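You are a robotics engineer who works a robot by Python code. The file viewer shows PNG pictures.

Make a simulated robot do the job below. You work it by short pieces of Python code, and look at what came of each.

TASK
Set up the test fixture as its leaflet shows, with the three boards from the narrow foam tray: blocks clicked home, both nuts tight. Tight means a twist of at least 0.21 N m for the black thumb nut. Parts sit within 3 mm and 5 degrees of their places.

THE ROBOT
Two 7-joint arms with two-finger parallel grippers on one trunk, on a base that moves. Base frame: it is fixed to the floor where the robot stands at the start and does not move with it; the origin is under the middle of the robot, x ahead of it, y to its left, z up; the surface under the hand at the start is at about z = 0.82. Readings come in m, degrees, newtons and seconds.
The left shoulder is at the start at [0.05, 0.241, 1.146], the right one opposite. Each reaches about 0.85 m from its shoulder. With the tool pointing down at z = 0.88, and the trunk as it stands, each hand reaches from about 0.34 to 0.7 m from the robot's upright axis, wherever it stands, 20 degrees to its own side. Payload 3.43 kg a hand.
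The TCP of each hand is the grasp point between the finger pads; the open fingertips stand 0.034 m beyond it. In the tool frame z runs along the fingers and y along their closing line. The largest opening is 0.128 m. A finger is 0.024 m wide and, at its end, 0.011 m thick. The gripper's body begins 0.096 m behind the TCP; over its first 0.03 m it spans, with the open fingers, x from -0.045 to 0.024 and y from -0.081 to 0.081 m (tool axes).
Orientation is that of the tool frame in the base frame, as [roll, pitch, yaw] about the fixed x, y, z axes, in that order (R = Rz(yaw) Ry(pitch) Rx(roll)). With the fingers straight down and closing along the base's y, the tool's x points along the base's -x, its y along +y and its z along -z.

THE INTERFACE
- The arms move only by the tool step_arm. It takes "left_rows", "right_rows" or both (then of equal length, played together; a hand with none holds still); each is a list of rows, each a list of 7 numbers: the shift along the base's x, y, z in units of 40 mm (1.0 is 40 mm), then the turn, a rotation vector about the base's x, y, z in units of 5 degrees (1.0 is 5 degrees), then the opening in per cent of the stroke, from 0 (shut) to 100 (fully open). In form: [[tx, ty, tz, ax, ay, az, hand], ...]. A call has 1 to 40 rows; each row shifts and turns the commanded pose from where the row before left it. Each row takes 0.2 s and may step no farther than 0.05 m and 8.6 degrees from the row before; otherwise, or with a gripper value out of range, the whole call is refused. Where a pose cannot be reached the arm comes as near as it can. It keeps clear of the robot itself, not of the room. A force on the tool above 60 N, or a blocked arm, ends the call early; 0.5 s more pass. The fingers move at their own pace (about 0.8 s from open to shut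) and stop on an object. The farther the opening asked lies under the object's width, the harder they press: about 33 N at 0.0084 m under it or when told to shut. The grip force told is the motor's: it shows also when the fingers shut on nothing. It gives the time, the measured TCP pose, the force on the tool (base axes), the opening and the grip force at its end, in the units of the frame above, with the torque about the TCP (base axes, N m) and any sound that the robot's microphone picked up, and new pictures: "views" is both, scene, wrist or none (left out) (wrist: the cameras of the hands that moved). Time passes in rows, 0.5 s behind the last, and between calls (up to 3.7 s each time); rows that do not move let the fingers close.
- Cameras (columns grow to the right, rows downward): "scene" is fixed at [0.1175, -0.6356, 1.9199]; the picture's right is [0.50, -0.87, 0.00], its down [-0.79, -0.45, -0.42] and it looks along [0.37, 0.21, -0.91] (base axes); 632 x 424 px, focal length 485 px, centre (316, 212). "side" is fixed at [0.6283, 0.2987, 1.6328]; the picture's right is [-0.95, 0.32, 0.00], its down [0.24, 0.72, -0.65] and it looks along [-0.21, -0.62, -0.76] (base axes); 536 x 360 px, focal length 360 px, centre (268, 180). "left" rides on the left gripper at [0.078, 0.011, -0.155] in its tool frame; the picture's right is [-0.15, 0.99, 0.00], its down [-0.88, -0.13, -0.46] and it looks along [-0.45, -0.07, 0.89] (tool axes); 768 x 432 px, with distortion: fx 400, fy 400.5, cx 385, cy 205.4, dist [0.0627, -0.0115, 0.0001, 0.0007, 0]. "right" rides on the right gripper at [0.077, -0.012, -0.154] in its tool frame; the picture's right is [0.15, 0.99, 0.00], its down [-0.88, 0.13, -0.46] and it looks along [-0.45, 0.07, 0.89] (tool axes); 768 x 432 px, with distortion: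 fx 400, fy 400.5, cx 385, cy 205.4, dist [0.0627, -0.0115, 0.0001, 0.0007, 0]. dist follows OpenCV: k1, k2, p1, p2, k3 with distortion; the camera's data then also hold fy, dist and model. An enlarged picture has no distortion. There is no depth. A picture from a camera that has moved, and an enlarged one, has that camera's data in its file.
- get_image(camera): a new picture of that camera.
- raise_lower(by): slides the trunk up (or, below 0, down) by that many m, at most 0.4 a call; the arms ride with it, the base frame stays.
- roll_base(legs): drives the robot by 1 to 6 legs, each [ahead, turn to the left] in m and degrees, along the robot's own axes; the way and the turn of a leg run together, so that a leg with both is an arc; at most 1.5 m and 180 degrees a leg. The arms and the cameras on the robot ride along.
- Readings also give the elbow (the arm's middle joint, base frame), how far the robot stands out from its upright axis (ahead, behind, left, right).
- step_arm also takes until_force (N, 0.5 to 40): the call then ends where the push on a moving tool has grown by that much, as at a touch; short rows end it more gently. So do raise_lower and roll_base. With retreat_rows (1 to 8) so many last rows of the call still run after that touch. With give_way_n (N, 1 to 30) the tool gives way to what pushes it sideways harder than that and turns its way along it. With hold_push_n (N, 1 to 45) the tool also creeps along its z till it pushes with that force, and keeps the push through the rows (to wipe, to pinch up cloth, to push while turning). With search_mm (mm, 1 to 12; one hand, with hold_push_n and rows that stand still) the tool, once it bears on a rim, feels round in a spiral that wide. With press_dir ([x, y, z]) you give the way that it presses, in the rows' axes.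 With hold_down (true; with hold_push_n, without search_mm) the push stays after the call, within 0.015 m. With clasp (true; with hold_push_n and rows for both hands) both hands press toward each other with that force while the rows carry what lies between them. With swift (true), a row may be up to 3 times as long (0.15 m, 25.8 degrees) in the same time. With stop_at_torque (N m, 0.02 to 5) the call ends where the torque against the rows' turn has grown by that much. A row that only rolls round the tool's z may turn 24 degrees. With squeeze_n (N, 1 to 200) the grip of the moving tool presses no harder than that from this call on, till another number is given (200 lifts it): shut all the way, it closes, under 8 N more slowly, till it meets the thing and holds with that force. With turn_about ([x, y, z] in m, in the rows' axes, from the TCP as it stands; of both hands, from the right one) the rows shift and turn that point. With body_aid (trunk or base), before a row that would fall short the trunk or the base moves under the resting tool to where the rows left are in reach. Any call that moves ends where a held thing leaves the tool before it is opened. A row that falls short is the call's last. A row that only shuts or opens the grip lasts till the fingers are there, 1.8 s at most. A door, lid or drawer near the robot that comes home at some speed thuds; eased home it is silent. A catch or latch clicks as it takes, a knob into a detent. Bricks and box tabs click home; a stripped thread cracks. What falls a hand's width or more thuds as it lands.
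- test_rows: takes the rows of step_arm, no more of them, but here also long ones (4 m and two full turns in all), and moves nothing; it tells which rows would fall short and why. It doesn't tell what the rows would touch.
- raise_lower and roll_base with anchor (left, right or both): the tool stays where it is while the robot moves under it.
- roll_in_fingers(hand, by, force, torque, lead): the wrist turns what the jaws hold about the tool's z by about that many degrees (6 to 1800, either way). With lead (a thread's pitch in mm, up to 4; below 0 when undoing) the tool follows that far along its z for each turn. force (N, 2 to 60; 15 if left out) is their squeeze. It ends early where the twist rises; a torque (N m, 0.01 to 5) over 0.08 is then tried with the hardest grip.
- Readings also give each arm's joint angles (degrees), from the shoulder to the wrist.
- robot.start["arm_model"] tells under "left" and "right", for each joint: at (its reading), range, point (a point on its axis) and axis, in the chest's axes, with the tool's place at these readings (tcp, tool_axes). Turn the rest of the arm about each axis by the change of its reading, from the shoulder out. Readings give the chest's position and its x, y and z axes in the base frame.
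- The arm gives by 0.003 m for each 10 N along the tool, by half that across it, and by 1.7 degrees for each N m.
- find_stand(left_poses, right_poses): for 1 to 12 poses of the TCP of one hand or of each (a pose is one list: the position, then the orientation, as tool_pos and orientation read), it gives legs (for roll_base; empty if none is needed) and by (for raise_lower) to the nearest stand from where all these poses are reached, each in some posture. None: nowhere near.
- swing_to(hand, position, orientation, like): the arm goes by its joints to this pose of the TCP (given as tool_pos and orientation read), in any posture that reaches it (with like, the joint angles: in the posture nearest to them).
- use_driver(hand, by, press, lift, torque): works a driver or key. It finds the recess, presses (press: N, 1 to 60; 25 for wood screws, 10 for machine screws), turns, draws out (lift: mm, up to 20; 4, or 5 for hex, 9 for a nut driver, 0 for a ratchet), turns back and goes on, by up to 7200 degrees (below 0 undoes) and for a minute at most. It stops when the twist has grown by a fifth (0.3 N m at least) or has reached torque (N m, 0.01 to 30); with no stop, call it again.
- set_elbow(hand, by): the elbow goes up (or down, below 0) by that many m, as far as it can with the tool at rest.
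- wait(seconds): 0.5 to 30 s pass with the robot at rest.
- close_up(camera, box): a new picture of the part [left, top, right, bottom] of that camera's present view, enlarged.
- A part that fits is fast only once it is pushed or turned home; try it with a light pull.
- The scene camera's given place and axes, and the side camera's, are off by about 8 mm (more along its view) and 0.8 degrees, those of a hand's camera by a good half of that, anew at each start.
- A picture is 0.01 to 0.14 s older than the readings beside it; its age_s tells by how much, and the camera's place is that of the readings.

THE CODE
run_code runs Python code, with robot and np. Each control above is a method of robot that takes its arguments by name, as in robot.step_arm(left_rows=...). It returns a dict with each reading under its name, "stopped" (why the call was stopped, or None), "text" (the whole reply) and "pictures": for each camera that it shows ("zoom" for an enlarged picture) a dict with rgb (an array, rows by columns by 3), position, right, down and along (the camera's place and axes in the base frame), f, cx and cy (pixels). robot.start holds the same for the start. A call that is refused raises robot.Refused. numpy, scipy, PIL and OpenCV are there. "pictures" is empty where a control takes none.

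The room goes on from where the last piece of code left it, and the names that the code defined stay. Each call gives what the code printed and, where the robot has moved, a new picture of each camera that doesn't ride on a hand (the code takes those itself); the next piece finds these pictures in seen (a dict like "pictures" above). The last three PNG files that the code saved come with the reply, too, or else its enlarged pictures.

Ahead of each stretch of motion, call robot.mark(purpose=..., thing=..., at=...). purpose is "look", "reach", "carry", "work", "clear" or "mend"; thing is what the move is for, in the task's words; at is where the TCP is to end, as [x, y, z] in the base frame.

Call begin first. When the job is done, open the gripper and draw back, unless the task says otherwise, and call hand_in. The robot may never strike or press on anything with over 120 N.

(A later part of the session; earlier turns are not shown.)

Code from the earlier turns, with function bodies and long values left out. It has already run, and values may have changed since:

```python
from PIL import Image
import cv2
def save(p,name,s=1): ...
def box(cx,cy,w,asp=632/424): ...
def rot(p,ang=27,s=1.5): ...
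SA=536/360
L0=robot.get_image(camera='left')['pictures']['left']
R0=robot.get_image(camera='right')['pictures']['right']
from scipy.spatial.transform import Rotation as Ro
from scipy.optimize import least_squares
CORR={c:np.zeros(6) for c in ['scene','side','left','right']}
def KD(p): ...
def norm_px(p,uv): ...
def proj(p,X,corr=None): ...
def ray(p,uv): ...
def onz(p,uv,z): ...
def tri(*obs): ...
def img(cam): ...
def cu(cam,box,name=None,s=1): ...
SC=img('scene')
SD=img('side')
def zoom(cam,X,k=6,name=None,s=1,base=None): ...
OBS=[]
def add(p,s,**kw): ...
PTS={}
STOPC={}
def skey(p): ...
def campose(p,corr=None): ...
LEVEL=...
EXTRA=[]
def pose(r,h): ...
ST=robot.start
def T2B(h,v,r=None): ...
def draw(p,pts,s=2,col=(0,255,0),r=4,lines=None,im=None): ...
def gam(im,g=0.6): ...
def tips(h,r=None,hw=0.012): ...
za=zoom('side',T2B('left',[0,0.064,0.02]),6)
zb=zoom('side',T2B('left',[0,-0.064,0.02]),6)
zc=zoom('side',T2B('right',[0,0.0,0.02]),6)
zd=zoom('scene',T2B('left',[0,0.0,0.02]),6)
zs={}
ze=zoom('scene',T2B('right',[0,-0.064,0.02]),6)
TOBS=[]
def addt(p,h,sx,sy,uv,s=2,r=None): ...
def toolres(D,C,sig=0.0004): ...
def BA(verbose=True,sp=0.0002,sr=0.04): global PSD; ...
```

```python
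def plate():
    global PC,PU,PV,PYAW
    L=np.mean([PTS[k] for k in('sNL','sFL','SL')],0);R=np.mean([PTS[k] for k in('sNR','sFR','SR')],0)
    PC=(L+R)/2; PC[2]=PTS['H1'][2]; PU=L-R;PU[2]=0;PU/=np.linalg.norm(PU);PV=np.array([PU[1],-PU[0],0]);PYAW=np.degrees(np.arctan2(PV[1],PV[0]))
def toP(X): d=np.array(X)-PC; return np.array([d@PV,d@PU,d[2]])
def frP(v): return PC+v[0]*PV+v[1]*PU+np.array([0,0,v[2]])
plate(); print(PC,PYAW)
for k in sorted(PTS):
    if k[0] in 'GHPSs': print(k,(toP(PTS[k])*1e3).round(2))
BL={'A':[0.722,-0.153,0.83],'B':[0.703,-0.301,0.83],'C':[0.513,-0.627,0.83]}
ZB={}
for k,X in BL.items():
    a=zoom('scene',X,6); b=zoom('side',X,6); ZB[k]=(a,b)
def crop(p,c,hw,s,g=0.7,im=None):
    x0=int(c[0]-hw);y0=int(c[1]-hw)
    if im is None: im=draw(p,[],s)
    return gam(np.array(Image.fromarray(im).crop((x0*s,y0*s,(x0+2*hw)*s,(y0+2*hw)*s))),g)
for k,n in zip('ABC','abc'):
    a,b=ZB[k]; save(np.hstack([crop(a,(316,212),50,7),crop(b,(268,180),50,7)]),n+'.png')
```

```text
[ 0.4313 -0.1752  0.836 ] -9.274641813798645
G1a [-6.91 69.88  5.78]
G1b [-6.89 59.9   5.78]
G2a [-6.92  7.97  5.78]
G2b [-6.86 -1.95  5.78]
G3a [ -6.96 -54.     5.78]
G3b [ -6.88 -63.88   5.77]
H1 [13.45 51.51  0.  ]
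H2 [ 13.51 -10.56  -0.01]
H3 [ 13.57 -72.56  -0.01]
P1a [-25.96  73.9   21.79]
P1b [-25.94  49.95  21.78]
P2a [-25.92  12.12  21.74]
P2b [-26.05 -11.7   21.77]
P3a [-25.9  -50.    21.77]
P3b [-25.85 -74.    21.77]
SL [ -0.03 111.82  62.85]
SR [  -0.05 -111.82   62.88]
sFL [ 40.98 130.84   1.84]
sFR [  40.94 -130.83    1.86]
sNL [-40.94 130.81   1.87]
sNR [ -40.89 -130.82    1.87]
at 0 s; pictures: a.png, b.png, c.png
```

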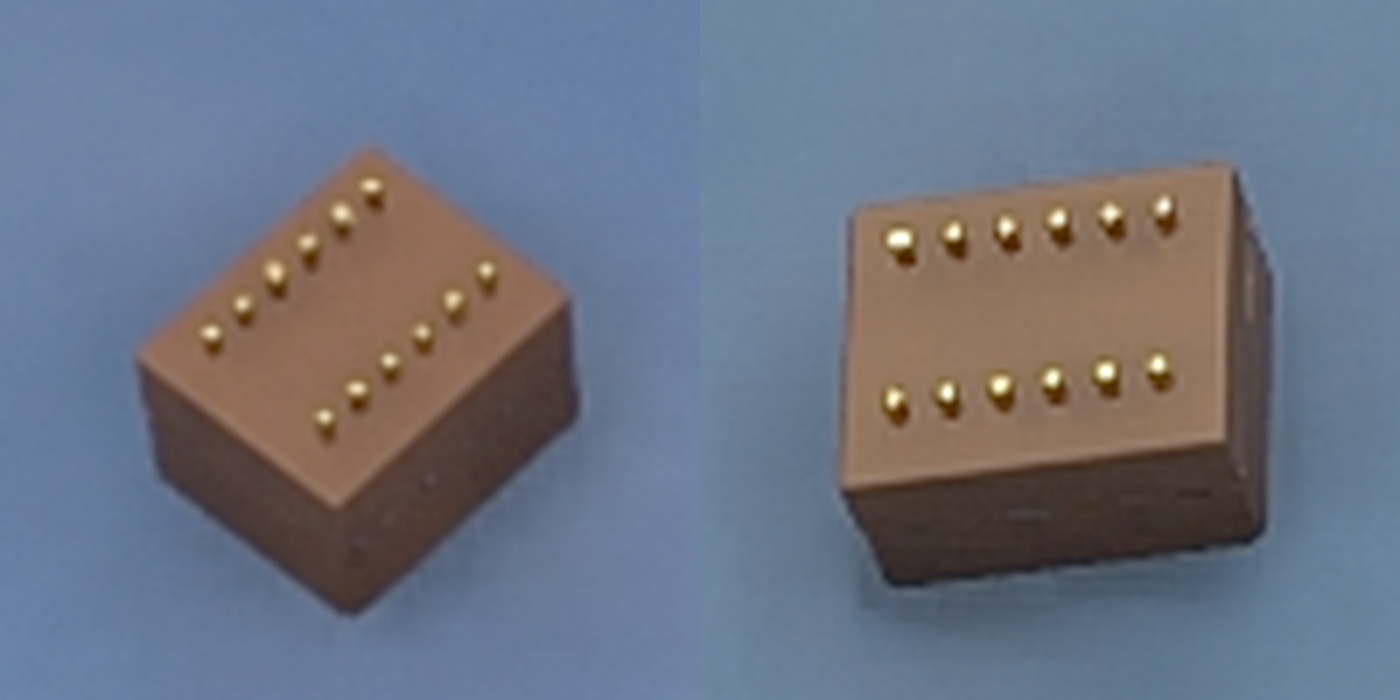

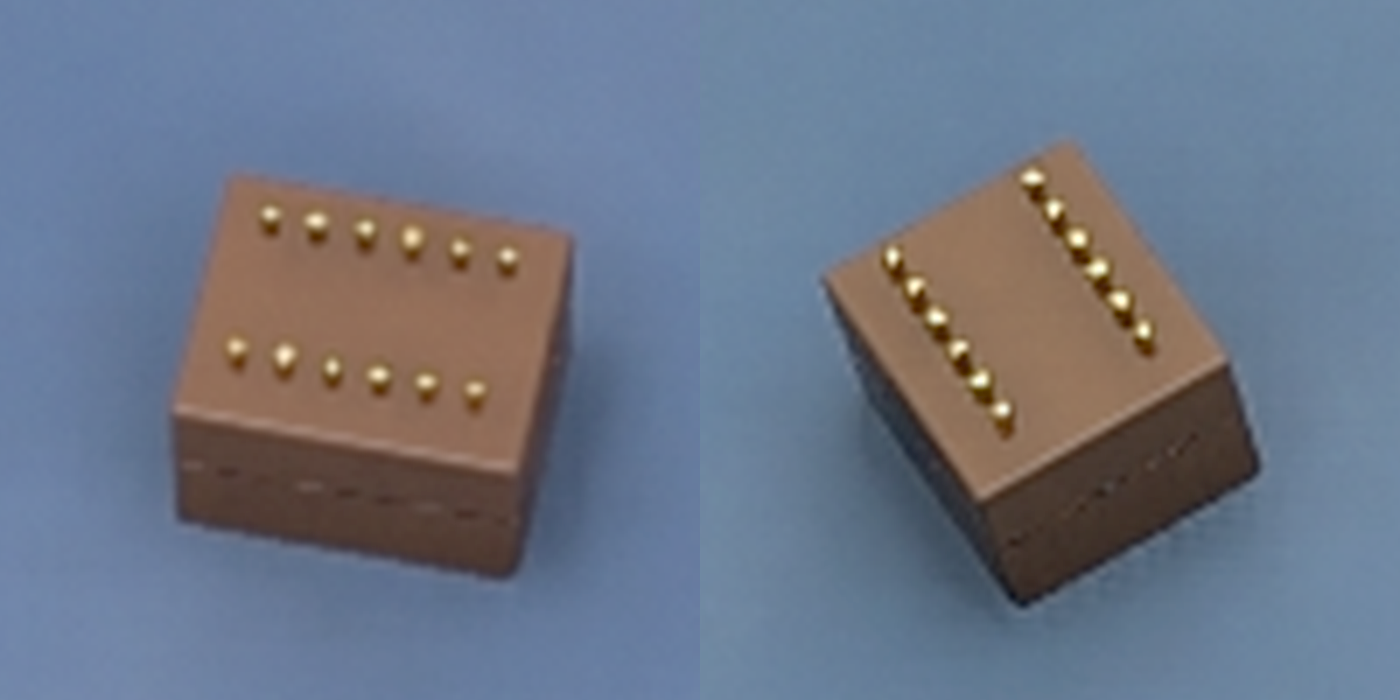

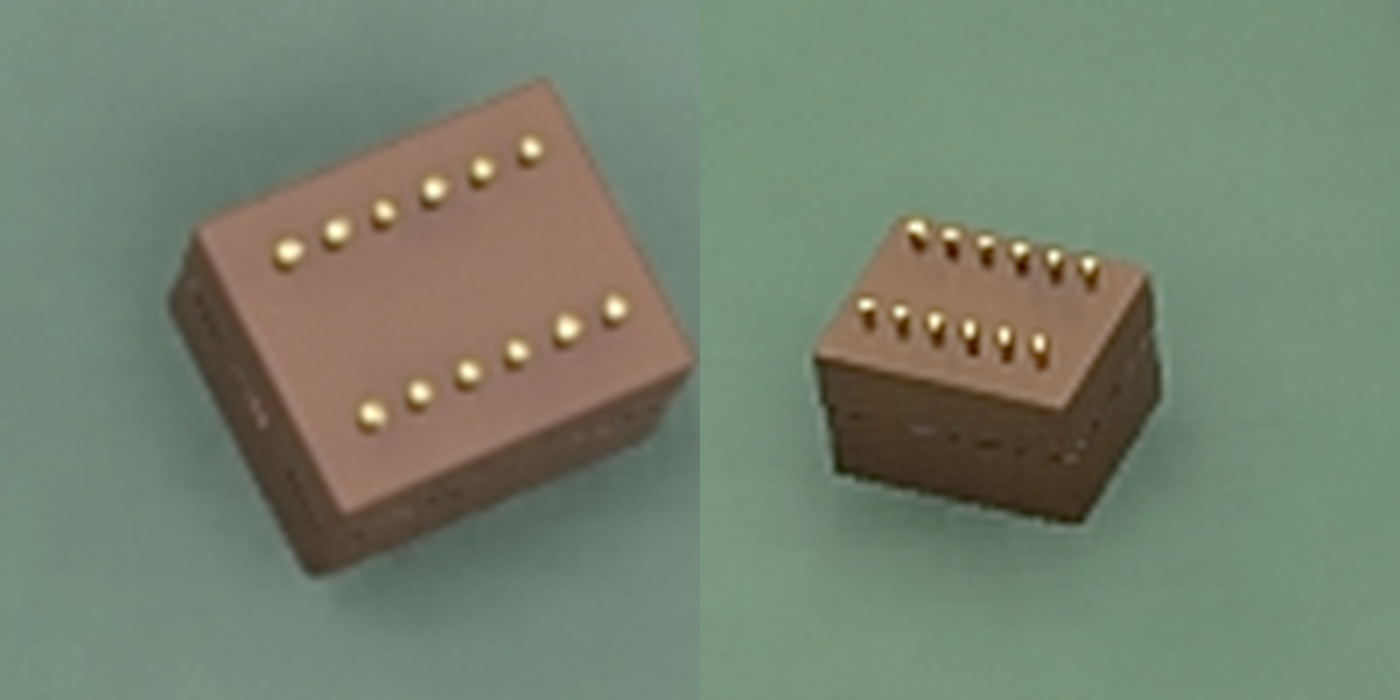

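```python
def c1(uv): return np.array([266,162])+np.array(uv)/7
def c2(uv): return np.array([218,130])+(np.array(uv)-[700,0])/7
cor={'A':([(136,357),(371,143),(573,296),(338,511)],[(850,212),(1233,163),(1226,441),(841,491)],[((338,511),(350,620))],[((841,491),(888,588)),((1226,441),(1266,540))]),
'B':([(228,174),(575,232),(521,473),(171,413)],[(820,275),(1070,137),(1229,359),(982,502)],[((521,473),(516,580)),((171,413),(177,519))],[((982,502),(1019,610))]),
'C':([(195,228),(547,74),(698,361),(345,516)],[(813,355),(900,214),(1150,270),(1064,410)],[((345,516),(313,581))],[((1064,410),(1081,526)),((813,355),(835,470))])}
BLK={}
for k,(A,B,ea,eb) in cor.items():
    a,b=ZB[k]
    X,e=tri((a,np.mean([c1(u) for u in A],0)),(b,np.mean([c2(u) for u in B],0))); print(k,X,e)
    ys=[]
    for p,U,c,E in((a,A,c1,ea),(b,B,c2,eb)):
        Q=np.array([onz(p,c(u),X[2]) for u in U]); d1=(Q[1]-Q[0]+Q[2]-Q[3])/2; d2=(Q[2]-Q[1]+Q[3]-Q[0])/2
        if np.linalg.norm(d1)<np.linalg.norm(d2): d1,d2=d2,d1
        y1=np.degrees(np.arctan2(d1[1],d1[0]))%180; y2=(np.degrees(np.arctan2(d2[1],d2[0]))+90)%180; ys+=[y1,y2]
        print('  L,W',np.linalg.norm(d1).round(4),np.linalg.norm(d2).round(4),'long dir',y1.round(1),y2.round(1))
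        for t_,b_ in E:
            T=onz(p,c(t_),X[2]); zz=np.linspace(0.81,0.83,201); er=[np.linalg.norm(proj(p,[T[0],T[1],z])-c(b_)) for z in zz]; print('   bottom z',zz[np.argmin(er)].round(4))
    BLK[k]=(X,np.mean(ys))
print(BLK)
```

```text
A [ 0.7223 -0.1534  0.8324] [0.0001 0.0001]
  L,W 0.0219 0.0178 long dir 169.8 169.0
   bottom z 0.8205
  L,W 0.0219 0.0177 long dir 169.6 169.8
   bottom z 0.8199
   bottom z 0.8198
B [ 0.704  -0.3021  0.8327] [0. 0.]
  L,W 0.0219 0.0178 long dir 109.5 109.4
   bottom z 0.8202
   bottom z 0.8204
  L,W 0.0219 0.0177 long dir 109.1 109.2
   bottom z 0.8204
C [ 0.5176 -0.6303  0.8324] [0. 0.]
  L,W 0.0219 0.0179 long dir 144.5 143.9
   bottom z 0.8206
  L,W 0.0218 0.0178 long dir 143.7 144.4
   bottom z 0.8201
   bottom z 0.8201
{'A': (array([ 0.7223, -0.1534,  0.8324]), np.float64(169.55661399739495)), 'B': (array([ 0.704 , -0.3021,  0.8327]), np.float64(109.28961117750839)), 'C': (array([ 0.5176, -0.6303,  0.8324]), np.float64(144.10642135599704))}
at 0 s; pictures: none, as the robot has not moved
```

```python
def rot2(p,ang=27,s=3):
    im=Image.fromarray(p['rgb']); im=im.resize((int(im.width*s),int(im.height*s)),Image.LANCZOS).rotate(ang,Image.BICUBIC)
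    return np.array(im)[270:-270,350:-350]
for n,c in zip('abc',[(522,228),(566,257),(413,217)]):
    save(gam(rot2(cu('scene',box(*c,90))),0.8),n+'.png')
```

```text
at 0 s; pictures: a.png, b.png, c.png
```

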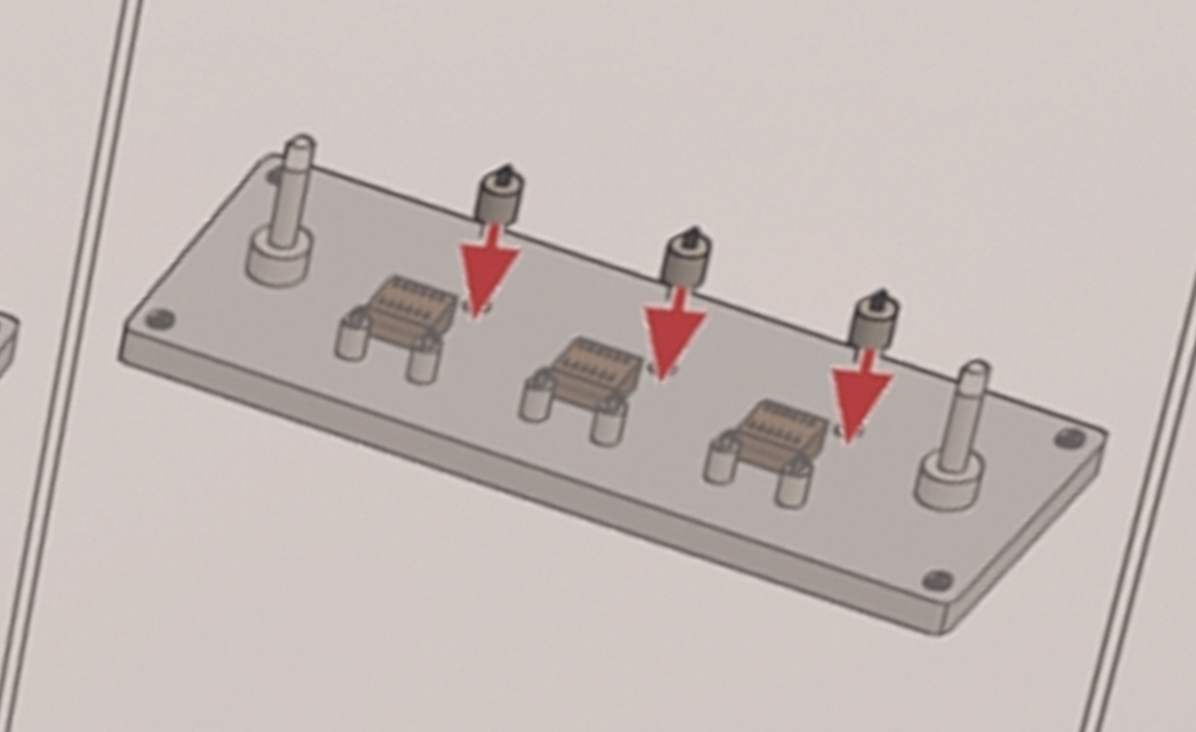

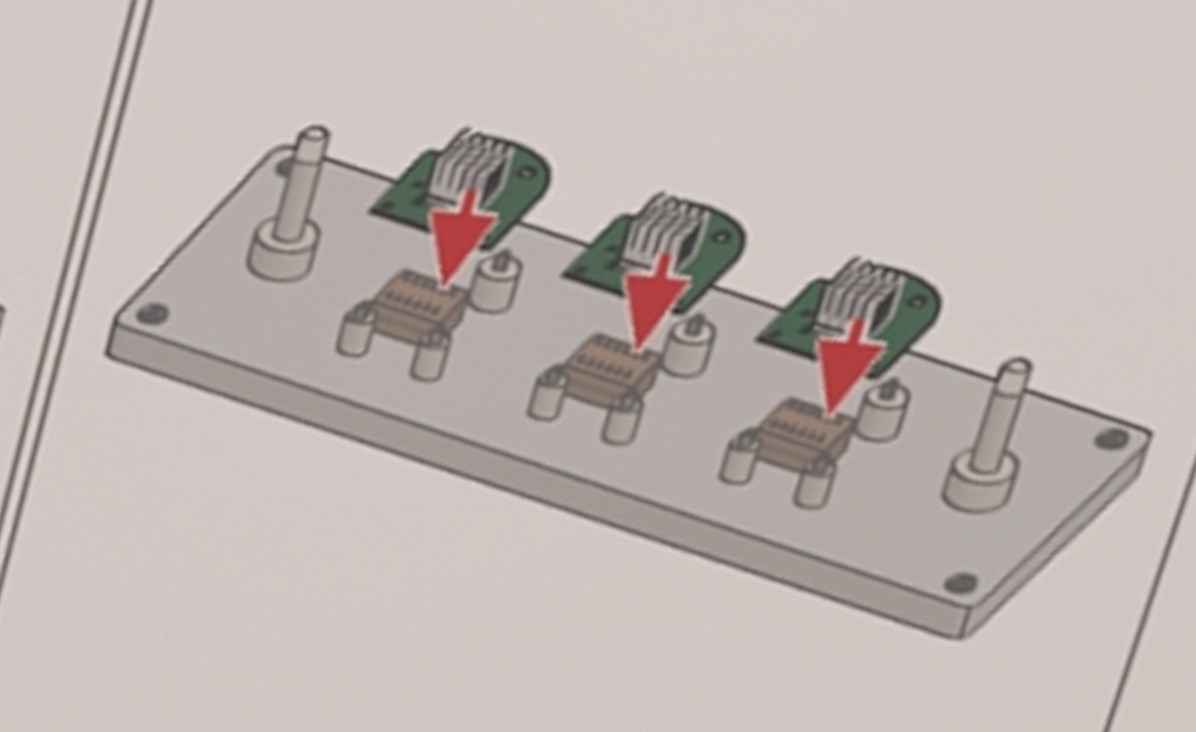

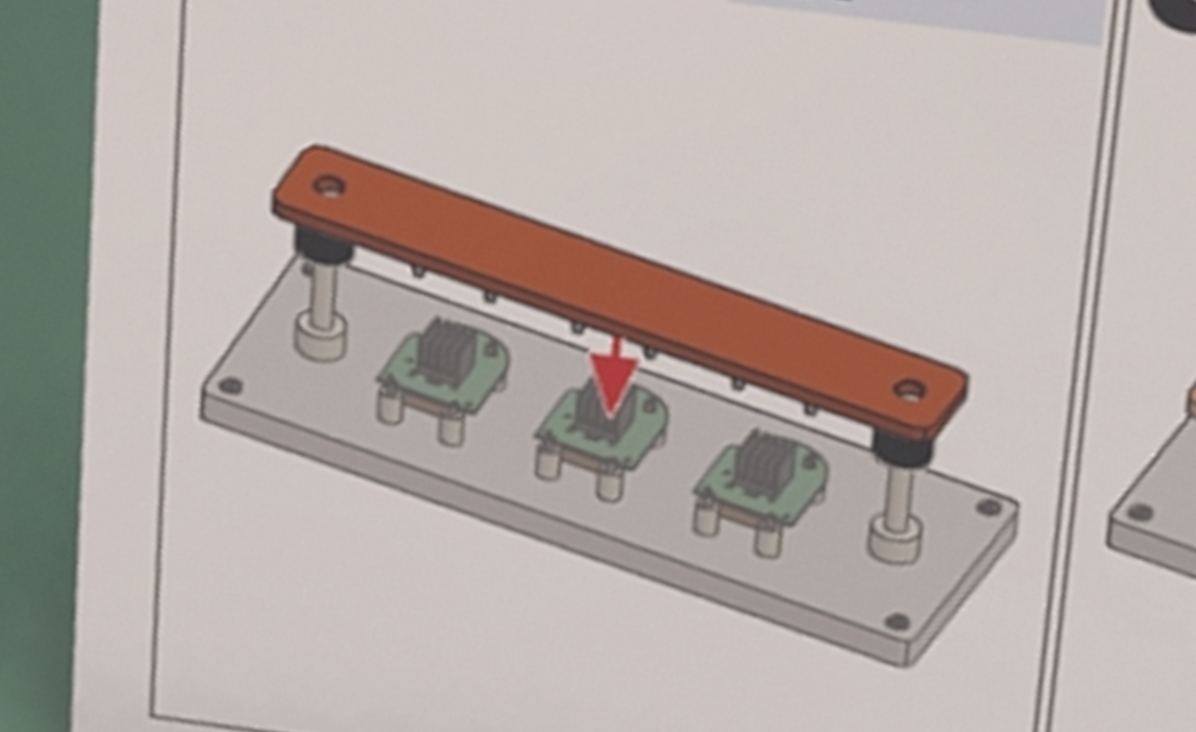

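```python
LF=gam(rot2(cu('scene',box(522,228,90))),0.8)
P3=np.array([(-41,131,1.9),(-41,-131,1.9),(41,-131,1.9),(41,131,1.9),(0,112,63),(0,-112,63),(13.5,51.5,0),(13.5,-10.5,0),(13.5,-72.5,0)])
U=np.array([(160,318),(937,579),(1070,437),(281,176),(302,141),(978,366),(477,305),(662,368),(849,431)],float)
def dlt(P3,U):
    A=[];b=[]
    for X,(u,v) in zip(P3,U):
        A.append([*X,1,0,0,0,0,*(-u*X)]);b.append(u);A.append([0,0,0,0,*X,1,*(-v*X)]);b.append(v)
    return np.append(np.linalg.lstsq(np.array(A),np.array(b),rcond=None)[0],1).reshape(3,4)
M=dlt(P3,U)
def pj(M,X): X=np.array(X,float).reshape(-1,3); h=np.c_[X,np.ones(len(X))]@M.T; return h[:,:2]/h[:,2:]
print((pj(M,P3)-U).round(1))
s=3; im=cv2.resize(LF,None,fx=s,fy=s,interpolation=cv2.INTER_CUBIC)
for st in(62,0):
    Q=[(-6.9+a*9,st+3+b*11,12) for a,b in[(-1,-1),(-1,1),(1,1),(1,-1),(-1,-1)]]
    cv2.polylines(im,[(pj(M,Q)*s).astype(np.int32)],False,(0,255,0),1)
    for q in[(-26,st+12,21.8),(-26,st-12,21.8),(-26,st+12,0),(-26,st-12,0)]: cv2.circle(im,tuple(int(v) for v in pj(M,q)[0]*s),3,(0,0,255),-1)
save(im[240*s:470*s,300*s:720*s],'a.png')
```

```text
[[-0.1  0.2]
 [ 0.5 -0.5]
 [ 0.2  0.6]
 [ 0.5 -1.1]
 [-0.   0. ]
 [-0.  -0. ]
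 [-0.4  1.3]
 [ 0.1  0.2]
 [-0.8 -0.7]]
at 0 s; pictures: a.png
```

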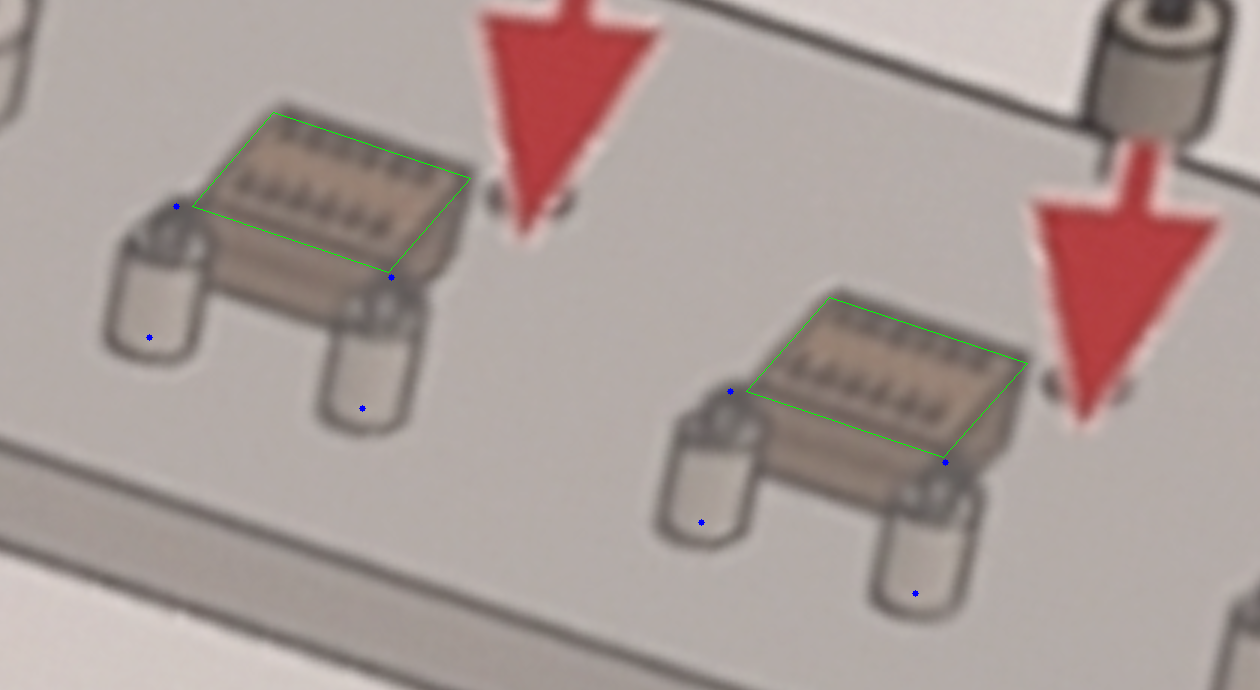

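```python
for uv in[(113,183),(272,316),(390,423),(264,54),(416,156),(603,278)]: print(uv,onz(SC,uv,0.82))
print('leaflet', tri((SC,(441,118)),(SD,(107,96))), tri((SC,(383,221)),(SD,(183,158))), onz(SC,(537,331),0.82))
print('leg foot',tri((L0,(622/1.5,95/1.5)),(R0,(812/1.5,152/1.5))))
def P(x,y,z,yaw): return [x,y,z,180,0,(180+yaw+180)%360-180]
pl=[P(*PTS['SL'][:2],0.93,PYAW),P(*PTS['SR'][:2],0.93,PYAW),P(*PTS['H1'][:2],0.872,PYAW)]
rp=pl+[P(.5176,-.6303,.856,54),P(.3009,-.6635,.856,0),P(.4216,-.9085,.856,0),P(.385,-.55,.87,0)]
lp=[P(.7223,-.1534,.856,79.6-180),P(.704,-.302,.856,19.3),P(.649,-.0025,.88,-16.5),P(*PC[:2],.91,PYAW-90)]
print(robot.find_stand(left_poses=lp,right_poses=rp)['text'])
print(robot.find_stand(right_poses=rp+[P(.7223,-.1534,.856,79.6),P(.704,-.302,.856,19.3)])['text'])
print(robot.find_stand(right_poses=pl+[P(.7223,-.1534,.856,79.6),P(.704,-.302,.856,19.3),P(.5176,-.6303,.856,54)])['text'])
save(gam(cu('side',[280,120,536,360])['rgb']),'a.png',2)
save(gam(cu('scene',[0,190,300,424])['rgb']),'b.png',2)
```

```text
(113, 183) [0.376  0.1048 0.82  ]
(272, 316) [ 0.2958 -0.4283  0.82  ]
(390, 423) [ 0.2335 -0.7563  0.82  ]
(264, 54) [0.934  0.0113 0.82  ]
(416, 156) [ 0.8436 -0.5244  0.82  ]
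(603, 278) [ 0.7638 -1.0438  0.82  ]
leaflet (array([ 0.7765, -0.5575,  1.0835]), array([0.0012, 0.0012])) (array([ 0.628 , -0.5364,  0.8285]), array([0.0002, 0.0002])) [ 0.5675 -0.9528  0.82  ]
leg foot (array([ 0.4165,  0.0795, -0.0049]), array([0.0008, 0.0008]))
legs: None
by: None
legs: [[0.0, -76.0], [0.3092, 0.0], [0.0, 136.0]]
by: -0.2
legs: [[0.075, 0.0], [0.0, 30.0]]
by: -0.1
at 0 s; pictures: scene, side, a.png, b.png
```

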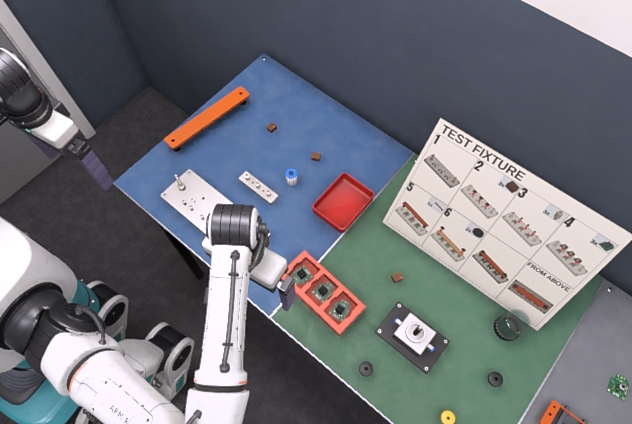

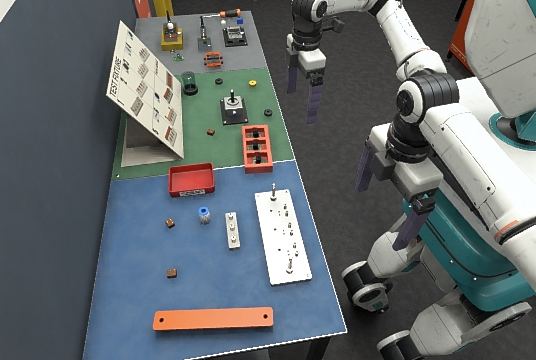

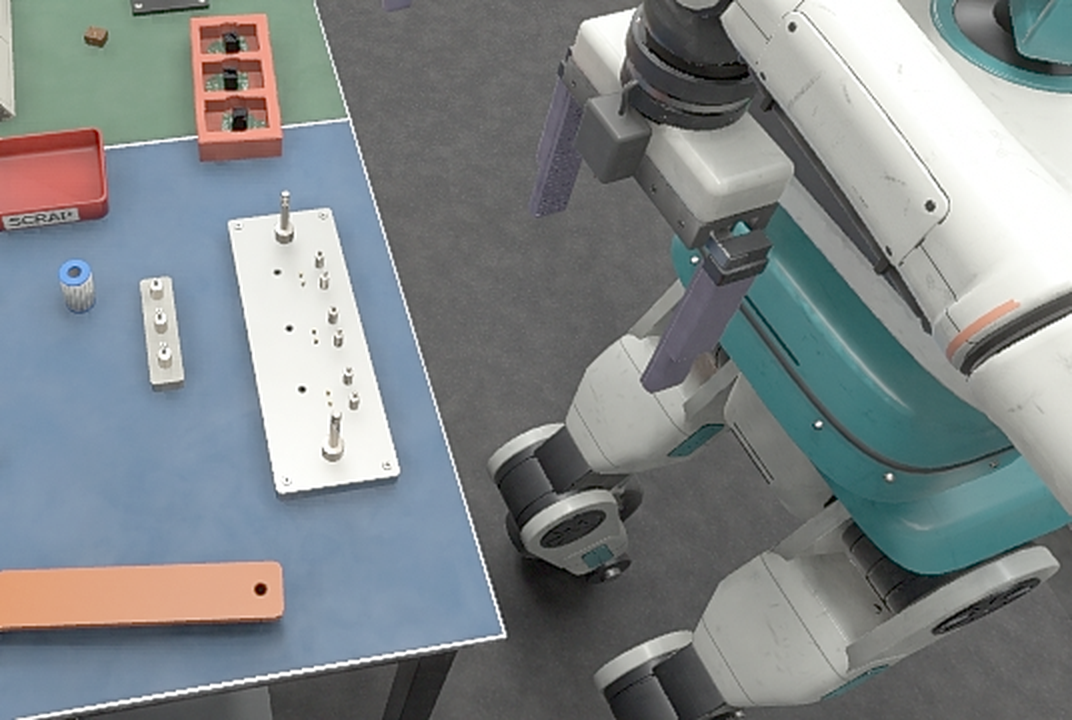

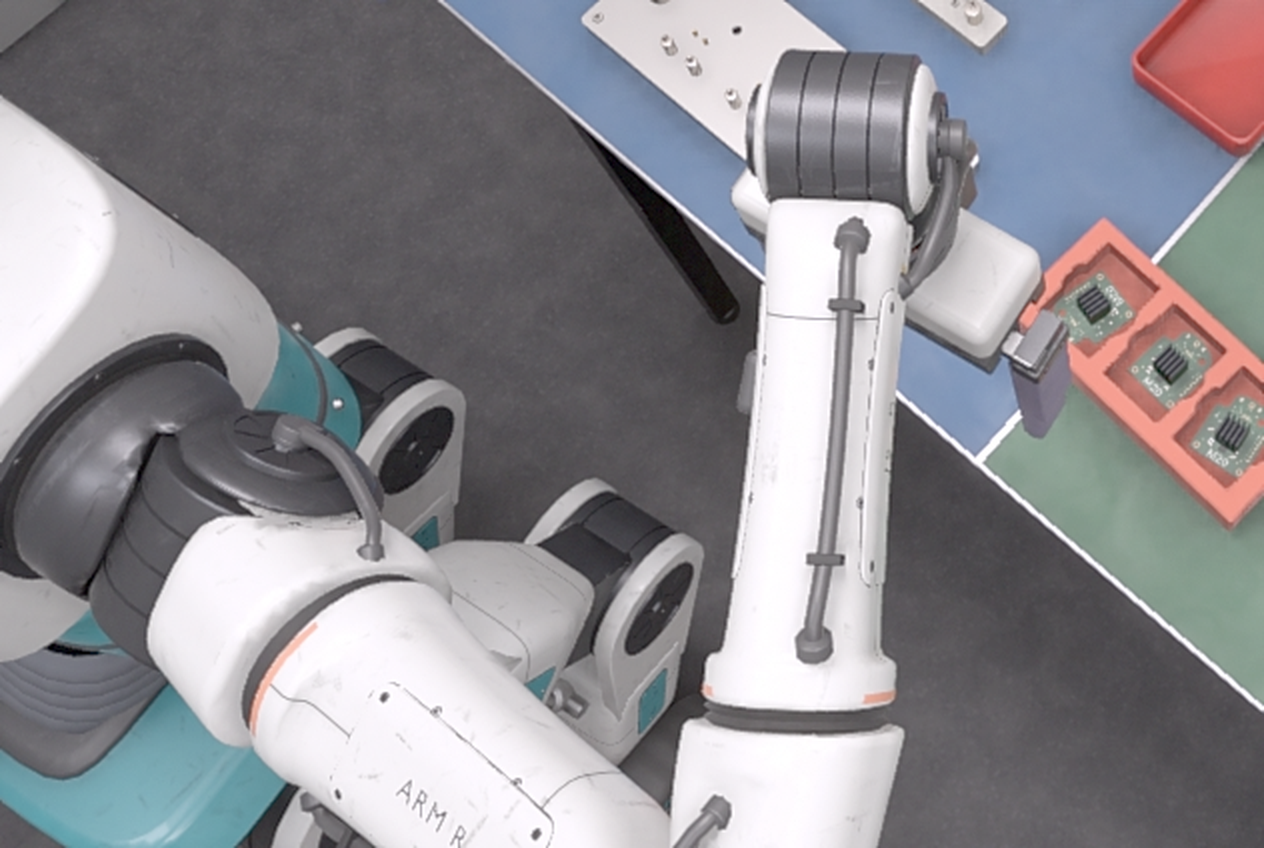

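```python
AM=robot.start['arm_model']
def fk(h,q,full=False):
    m=AM[h]; R=np.eye(3); t=np.zeros(3); pts=[]
    for a,p,qi,q0 in zip(m['axis'],m['point'],q,m['at']):
        a=np.array(a);p=np.array(p); pts.append(R@p+t)
        Ri=cv2.Rodrigues(a/np.linalg.norm(a)*np.radians(qi-q0))[0]
        t=R@(p-Ri@p)+t; R=R@Ri
    out=(R@np.array(m['tcp'])+t, R@np.array(m['tool_axes']).T)
    return out+(pts,) if full else out
def Rz(a): return Ro.from_euler('z',a,degrees=True).as_matrix()
RD=np.diag([-1.,1,-1])
def RT(yaw): return Rz(yaw)@RD
def ik(h,t,R,q0,w=0.02):
    rg=np.array(AM[h]['range']); mid=rg.mean(1); half=(rg[:,1]-rg[:,0])/2
    def f(q):
        a,b=fk(h,q); return np.concatenate([(a-t)*100,cv2.Rodrigues(b@R.T)[0].ravel()*20,w*((q-mid)/half)**3])
    s=least_squares(f,np.clip(q0,rg[:,0]+1,rg[:,1]-1),bounds=(rg[:,0],rg[:,1]),max_nfev=60,x_scale=30)
    return s.x,np.linalg.norm(s.fun[:6]),np.min(half-abs(s.x-mid))
def rel(st,X,yaw):
    return Rz(-st[2])@(np.array(X)-[st[0],st[1],1.1465+st[3]]),RT(yaw-st[2])
TG={'A':([.7223,-.1534,.856],79.6),'B':([.704,-.302,.856],19.3),'C':([.5176,-.6303,.856],54),'s1':([.435,-.11,.872],-9.3),'s3':([.415,-.232,.872],-9.3),
'SL':([.449,-.065,.925],-9),'SR':([.413,-.286,.925],-9),'N1':([.301,-.6635,.856],0),'N2':([.4216,-.9085,.856],-20),'b1':([.41,-.44,.87],157),'b3':([.385,-.55,.87],-3),'bar':([.649,-.0025,.88],-16.5),'barP':([.431,-.175,.91],80.7)}
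for st in[(0.11,-0.15,10,0),(0.11,-0.15,20,0)]:
    print(st)
    for k,(X,y) in TG.items():
        q,e,m=ik('right',*rel(st,X,y),AM['right']['at']); print('  ',k,q.round(0),round(e,2),round(m), 'elbow z',(fk('right',q,1)[2][3][2]+1.1465+st[3]).round(3))
save(gam(cu('side',box(410,220,110,SA))['rgb']),'a.png',2)
```

```text
(0.11, -0.15, 10, 0)
   A [-66. 147.  49.  93. 109. -44. -21.] 10.18 0 elbow z 1.243
   B [  54.   23.  -33.   74.   43. -113.   14.] 0.0 2 elbow z 0.99
   C [ 20. 104. -43. 104.  99. -66. -40.] 0.0 40 elbow z 1.211
   s1 [  67.   16.  -76.  116.   73. -106.  114.] 0.0 9 elbow z 1.031
   s3 [  64.   40.  -73.  137.   76. -103.  111.] 0.0 7 elbow z 1.043
   SL [-66. 147.  70. 126. 101. -55. 107.] 8.86 0 elbow z 1.25
   SR [-51. 132.  54. 143. 101. -67. 103.] 0.0 1 elbow z 1.273
   N1 [ 32. 138. -87. 127. 108. -36.  -9.] 0.0 9 elbow z 1.332
   N2 [ 43. 100. -76.  47. 118. -72. -27.] 0.0 43 elbow z 1.174
   b1 [ -28.   74.   23.  144.   77.  -99. -101.] 0.35 0 elbow z 1.067
   b3 [ 16. 131. -55. 138.  98. -41.  32.] 0.0 6 elbow z 1.331
   bar [-66. 147.  58. 106. 102. -39.  93.] 16.56 0 elbow z 1.246
   barP [-66. 147.  67. 131.  99. -66.  21.] 2.03 0 elbow z 1.249
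(0.11, -0.15, 20, 0)
   A [ 72.  28. -68.  68.  71. -96. -24.] 0.0 19 elbow z 1.068
   B [  45.   38.  -26.   87.   50. -114.   20.] 0.0 1 elbow z 0.982
   C [ 25. 121. -65. 108. 112. -50. -48.] 0.0 26 elbow z 1.28
   s1 [  71.   28.  -79.  125.   77. -101.  123.] 0.0 14 elbow z 1.057
   s3 [  58.   51.  -68.  144.   76. -104.  117.] 0.42 0 elbow z 1.044
   SL [-66. 147.  69. 125. 102. -63. 116.] 4.79 0 elbow z 1.25
   SR [-34. 130.  32. 144. 110. -62.  99.] 2.45 0 elbow z 1.308
   N1 [  35.  147. -104.  126.  117.  -30.  -24.] 0.0 0 elbow z 1.348
   N2 [  70.  111. -105.   44.  121.  -73.  -33.] 0.0 36 elbow z 1.172
   b1 [   8.  130.  -45.  144.   99.  -40. -109.] 2.21 0 elbow z 1.336
   b3 [ 21. 142. -76. 141. 102. -29.  22.] 0.0 3 elbow z 1.366
   bar [-66. 147.  55. 101. 105. -47.  95.] 10.69 0 elbow z 1.245
   barP [-63. 143.  63. 136.  98. -68.  32.] 0.0 3 elbow z 1.254
at 0 s; pictures: a.png
```

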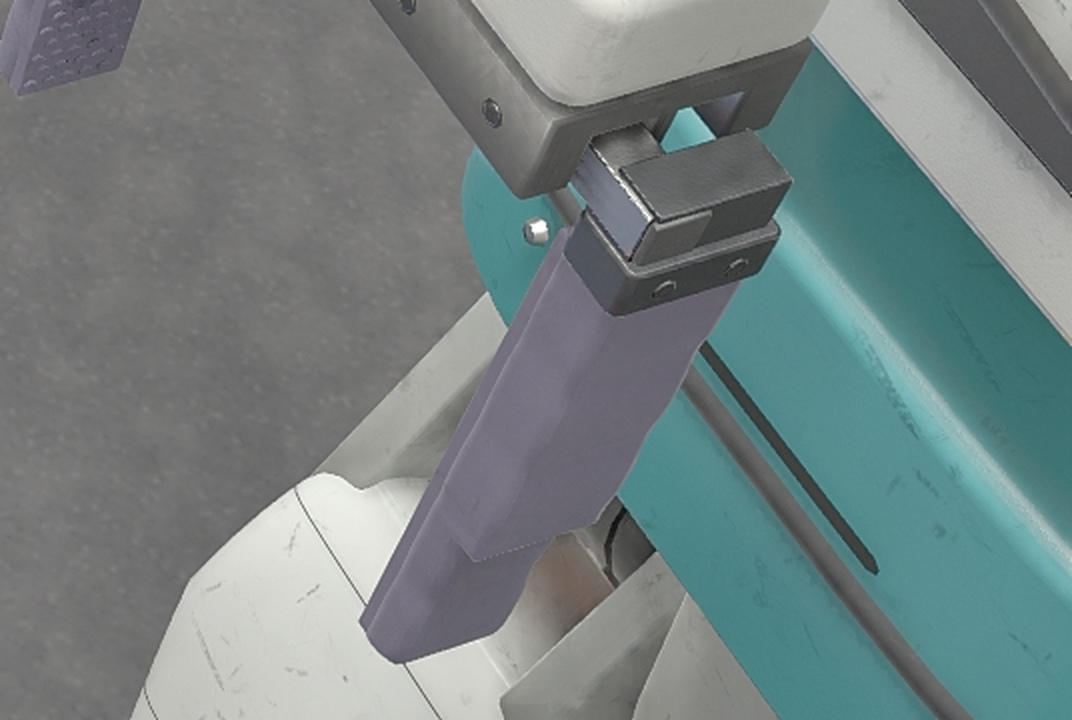

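```python
a=cu('side',[280,120,536,360]); b=cu('scene',[0,190,300,424])
for ua in[(695,260),(818,425),(889,477)]:
    for ub in[(297,327),(338,404)]:
        print(ua,ub,*tri((a,np.array(ua)/2),(b,np.array(ub)/2)))
print('knee',tri((a,np.array((515,462))/2),(b,np.array((650,505))/2)))
for uv in[(672,245),(705,200),(780,215),(790,185)]:
    print(uv,[onz(a,np.array(uv)/2,z) for z in(0.7,0.8,0.9)])
save(gam(cu('right',[450,0,768,179])['rgb']),'a.png',1.5)
save(gam(cu('side',[300,0,536,260])['rgb']),'b.png',2)
```

```text
(695, 260) (297, 327) [ 0.1388 -0.0782  0.9463] [0.0003 0.0003]
(695, 260) (338, 404) [ 0.1133 -0.1028  0.9043] [0.0046 0.0046]
(818, 425) (297, 327) [0.1076 0.0199 0.8404] [0.046 0.046]
(818, 425) (338, 404) [ 0.0772 -0.0017  0.7878] [0.0538 0.0538]
(889, 477) (297, 327) [0.0924 0.0552 0.8208] [0.0715 0.0715]
(889, 477) (338, 404) [0.0606 0.0349 0.767 ] [0.0813 0.0813]
knee (array([ 0.1766, -0.1488,  0.4832]), array([0.0043, 0.0043]))
(672, 245) [array([-0.0242, -0.2392,  0.7   ]), array([ 0.0456, -0.1815,  0.8   ]), array([ 0.1154, -0.1238,  0.9   ])]
(705, 200) [array([-0.0957, -0.2833,  0.7   ]), array([-0.0183, -0.2209,  0.8   ]), array([ 0.0591, -0.1586,  0.9   ])]
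(780, 215) [array([-0.1633, -0.2374,  0.7   ]), array([-0.0788, -0.18  ,  0.8   ]), array([ 0.0058, -0.1225,  0.9   ])]
(790, 185) [array([-0.2018, -0.2716,  0.7   ]), array([-0.1131, -0.2105,  0.8   ]), array([-0.0244, -0.1494,  0.9   ])]
at 0 s; pictures: a.png, b.png
```

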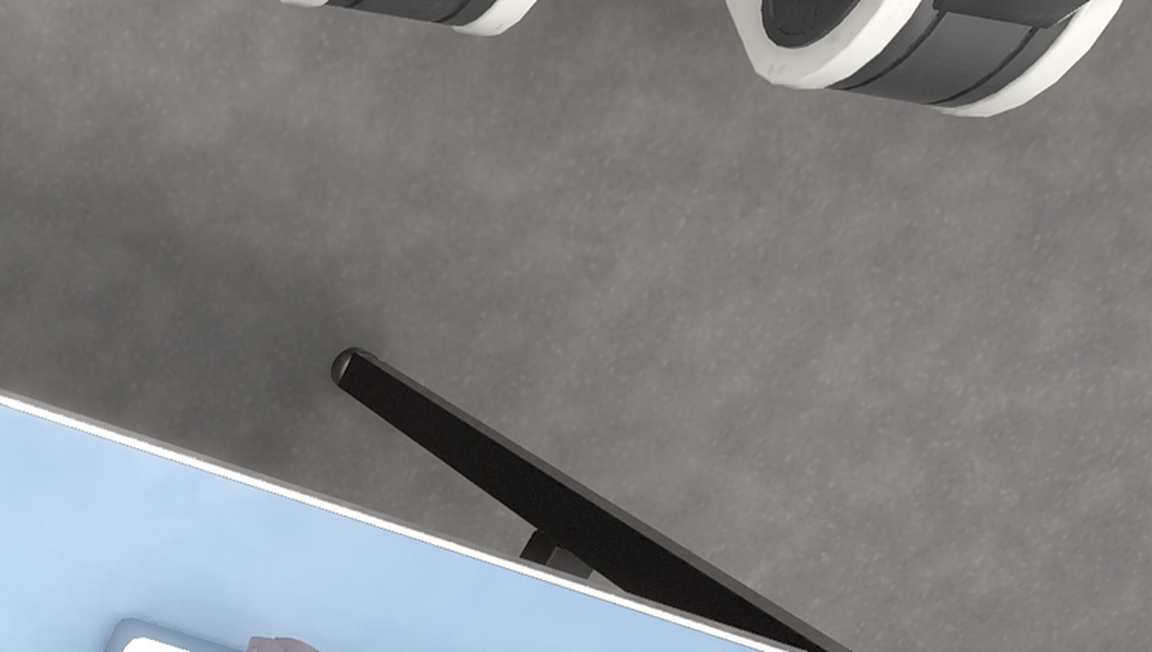

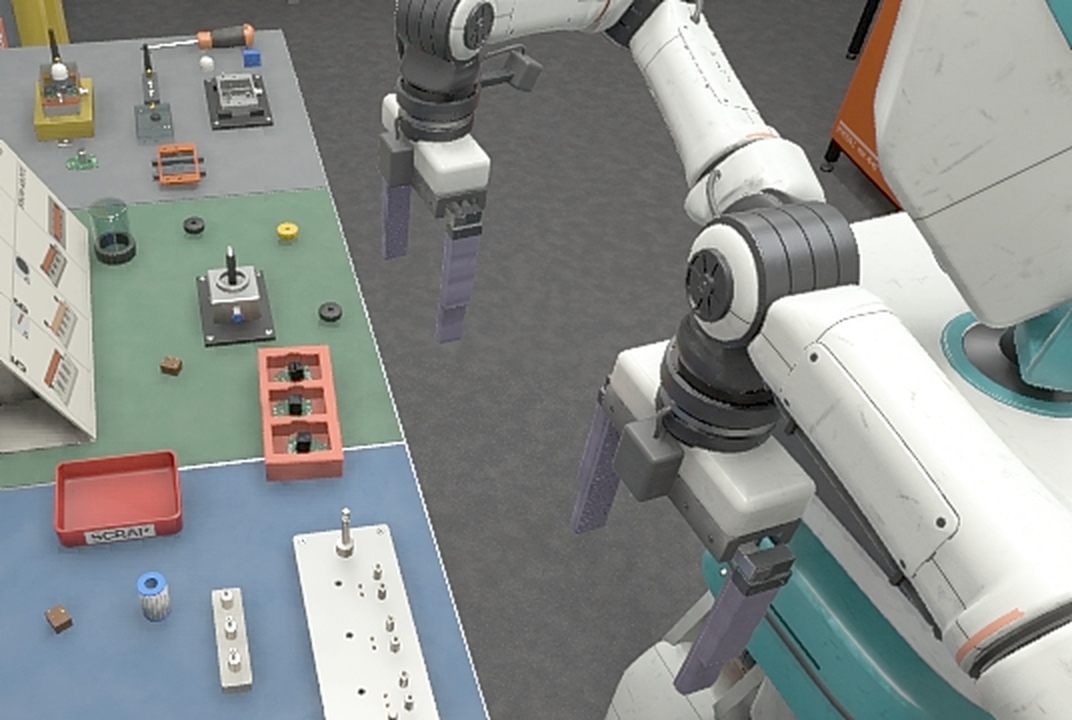

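```python
def relrows(h,st,wps,r=None):
    t,R=pose(r or ST,h); y0=np.degrees(np.arctan2(-R[1,0],-R[0,0])); rows=[]
    for X,y in wps:
        Xr=Rz(-st[2])@(np.array(X)-[st[0],st[1],st[3]]); yr=y-st[2]
        rows.append([*((Xr-t)/0.04),0,0,(yr-y0)/5,30]); t=Xr;y0=yr
    return [[float(v) for v in r_] for r_ in rows]
def up(k,dz=0.09): X,y=TG[k]; return ([X[0],X[1],X[2]+dz],y)
TG.update(s2=([.425,-.171,.872],-9.3),p1=([.5555,-.189,.87],-9.3),b2=([.40,-.5,.87],-14),Lpark=([.55,.12,1.0],0),Rpark=([.48,-.6,1.0],30))
seq=[('A','Rpark'),('s1','Rpark'),('B','Rpark'),('s2','C'),('Lpark','C'),('Lpark','s3'),('Lpark','Rpark'),('p1','Rpark'),('s3','Rpark'),('Lpark','b3'),('Lpark','s1'),('Lpark','b1'),('Lpark','s3')]
seq2=[('bar','Rpark'),('barP','Rpark'),('Lpark','N1'),('Lpark','SL'),('Lpark','b3'),('Lpark','N2'),('Lpark','b3'),('Lpark','SR')]
for st in[(0.10,-0.22,-5,0),(0.085,-0.28,-9.4,0)]:
  for sq in(seq,seq2):
    try:
        r=robot.test_rows(left_rows=relrows('left',st,[TG[a] for a,b in sq]),right_rows=relrows('right',st,[TG[b] for a,b in sq])); print(st,r['text'])
    except robot.Refused as e: print('ref',e)
print(onz(SD,(480,41),0))
```

```text
(0.1, -0.22, -5, 0) left hand would fall short: row 3 (row 3: the arm would meet the robot's body; short by 0.014 m and 1.0 degrees; another posture of the arm reaches the last pose; with body_aid the robot looks for a place from which the rows are in reach)
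right hand would fall short: row 6, 7, 11, 12, 13 (row 6: joint 1, 2 at its end (1 is at the shoulder); short by 0.162 m and 25.0 degrees; the last pose is in reach with the trunk moved by 0.05 m; with body_aid the robot looks for a place from which the rows are in reach)
(0.1, -0.22, -5, 0) right hand would fall short: row 4 (row 4: joint 4 at its end (1 is at the shoulder); short by 0.525 m and 8.0 degrees; no clear posture reaches the last pose from here; it does with the base -0.1 m ahead and 0.0 to the left; it does with the tool turned by [-10.0, 11.0, 0.0] degrees about the base axes; with body_aid the robot looks for a place from which the rows are in reach)
(0.085, -0.28, -9.4, 0) right hand would fall short: row 6, 7, 11, 12, 13 (row 6: joint 1, 2 at its end (1 is at the shoulder); short by 0.297 m and 45.0 degrees; no clear posture reaches the last pose from here; it does with the base 0.1 m ahead and 0.0 to the left; it does with the tool turned by [-11.0, 11.0, 0.0] degrees about the base axes; with body_aid the robot looks for a place from which the rows are in reach)
(0.085, -0.28, -9.4, 0) right hand would fall short: row 4, 5, 8 (row 4: joint 1, 2 at its end (1 is at the shoulder); short by 0.397 m and 6.0 degrees; no clear posture reaches the last pose from here; it does with the base -0.1 m ahead and 0.0 to the left; it does with the tool turned by [-11.0, 11.0, 0.0] degrees about the base axes; with body_aid the robot looks for a place from which the rows are in reach)
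[-2.2081 -2.025   0.    ]
at 0 s; pictures: scene, side
```

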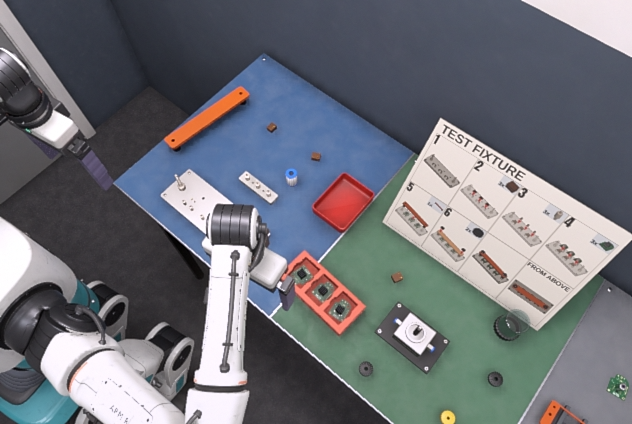

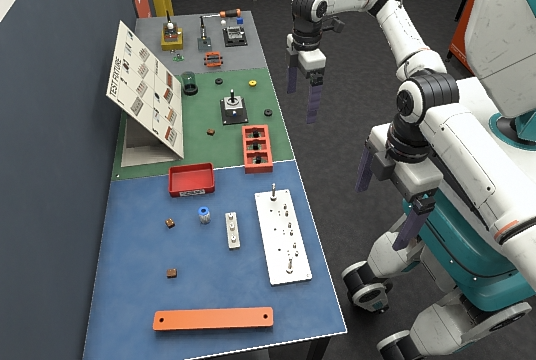

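```python
def mirrows(st,wps):
    t,R=pose(ST,'left'); y0=0; rows=[]
    for X,y in wps:
        Xr=Rz(-st[2])@(np.array(X)-[st[0],st[1],st[3]]); Xr[1]*=-1; yr=180-(y-st[2])
        rows.append([*((Xr-t)/0.04),0,0,(yr-y0)/5,30]); t=Xr;y0=yr
    return [[float(v) for v in r_] for r_ in rows]
def mtest(st,wps):
    L=mirrows(st,wps); Rr=[[0,0,0,0,0,0,30] for _ in L]
    try: return robot.test_rows(left_rows=L,right_rows=Rr)['text'][:330]
    except robot.Refused as e: return 'ref '+str(e)
for st in[(0.115,-0.22,-2,0),(0.115,-0.22,-2,0.05),(0.085,-0.28,-9.4,0),(0.085,-0.28,-9.4,0.04),(0.07,-0.25,-18,0)]:
    print(st)
    print('  a',mtest(st,[up('s3'),up('B'),TG['B'],up('s2'),TG['s2'],up('C'),TG['C'],up('s3'),TG['s3']]))
    print('  b',mtest(st,[up('s3'),up('b3'),TG['b3'],up('b3'),up('s1'),TG['s1'],up('b1'),TG['b1'],up('b1'),up('s3'),TG['s3']]))
    print('  c',mtest(st,[up('s3'),up('b3'),up('N1'),TG['N1'],up('N1'),up('b3'),up('SL',.03),TG['SL'],up('b3'),up('N2',.13),TG['N2'],up('N2',.13),up('b3',.12),TG['SR']]))
    L=relrows('left',st,[up('A'),TG['A'],up('s1'),TG['s1'],up('B'),TG['B'],up('s2'),TG['p1'],TG['s3'],TG['bar'],up('barP'),TG['barP']])
    print('  L',robot.test_rows(left_rows=L)['text'][:330])
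```

```text
(0.115, -0.22, -2, 0)
  a every row is in reach
  b every row is in reach
  c every row is in reach
  L left hand would fall short: row 5, 6 (row 5: the arm would meet the robot's body; short by 0.015 m and 1.0 degrees; another posture of the arm reaches the last pose; with body_aid the robot looks for a place from which the rows are in reach)
(0.115, -0.22, -2, 0.05)
  a every row is in reach
  b every row is in reach
  c every row is in reach
  L left hand would fall short: row 5, 6 (row 5: the arm would meet the robot's body; short by 0.015 m and 1.0 degrees; another posture of the arm reaches the last pose; with body_aid the robot looks for a place from which the rows are in reach)
(0.085, -0.28, -9.4, 0)
  a left hand would fall short: row 2, 3, 4 (row 2: the arm would meet the robot's body; short by 0.069 m and 7.0 degrees; another posture of the arm reaches the last pose; with body_aid the robot looks for a place from which the rows are in reach)
  b left hand would fall short: row 5, 6, 7 (row 5: the arm would meet the robot's body; short by 0.067 m and 1.0 degrees; another posture of the arm reaches the last pose; with body_aid the robot looks for a place from which the rows are in reach)
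  c left hand would fall short: row 7, 8, 9 (row 7: the arm would meet the robot's body; short by 0.108 m and 1.0 degrees; another posture of the arm reaches the last pose; with body_aid the robot looks for a place from which the rows are in reach)
  L every row is in reach
(0.085, -0.28, -9.4, 0.04)
  a left hand would fall short: row 2, 3, 4 (row 2: the arm would meet the robot's body; short by 0.073 m and 7.0 degrees; another posture of the arm reaches the last pose; with body_aid the robot looks for a place from which the rows are in reach)
  b left hand would fall short: row 5, 6, 7 (row 5: the arm would meet the robot's body; short by 0.061 m and 1.0 degrees; another posture of the arm reaches the last pose; with body_aid the robot looks for a place from which the rows are in reach)
  c left hand would fall short: row 7, 8, 9 (row 7: the arm would meet the robot's body; short by 0.104 m and 1.0 degrees; another posture of the arm reaches the last pose; with body_aid the robot looks for a place from which the rows are in reach)
  L every row is in reach
(0.07, -0.25, -18, 0)
  a left hand would fall short: row 2, 3, 4, 5 (row 2: the arm would meet the robot's body; short by 0.149 m and 15.0 degrees; another posture of the arm reaches the last pose; with body_aid the robot looks for a place from which the rows are in reach)
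  b left hand would fall short: row 5, 6, 7 (row 5: the arm would meet the robot's body; short by 0.086 m and 2.0 degrees; another posture of the arm reaches the last pose; with body_aid the robot looks for a place from which the rows are in reach)
  c left hand would fall short: row 7, 8, 9 (row 7: the arm would meet the robot's body; short by 0.134 m and 1.0 degrees; another posture of the arm reaches the last pose; with body_aid the robot looks for a place from which the rows are in reach)
  L every row is in reach
at 0 s; pictures: scene, side
```

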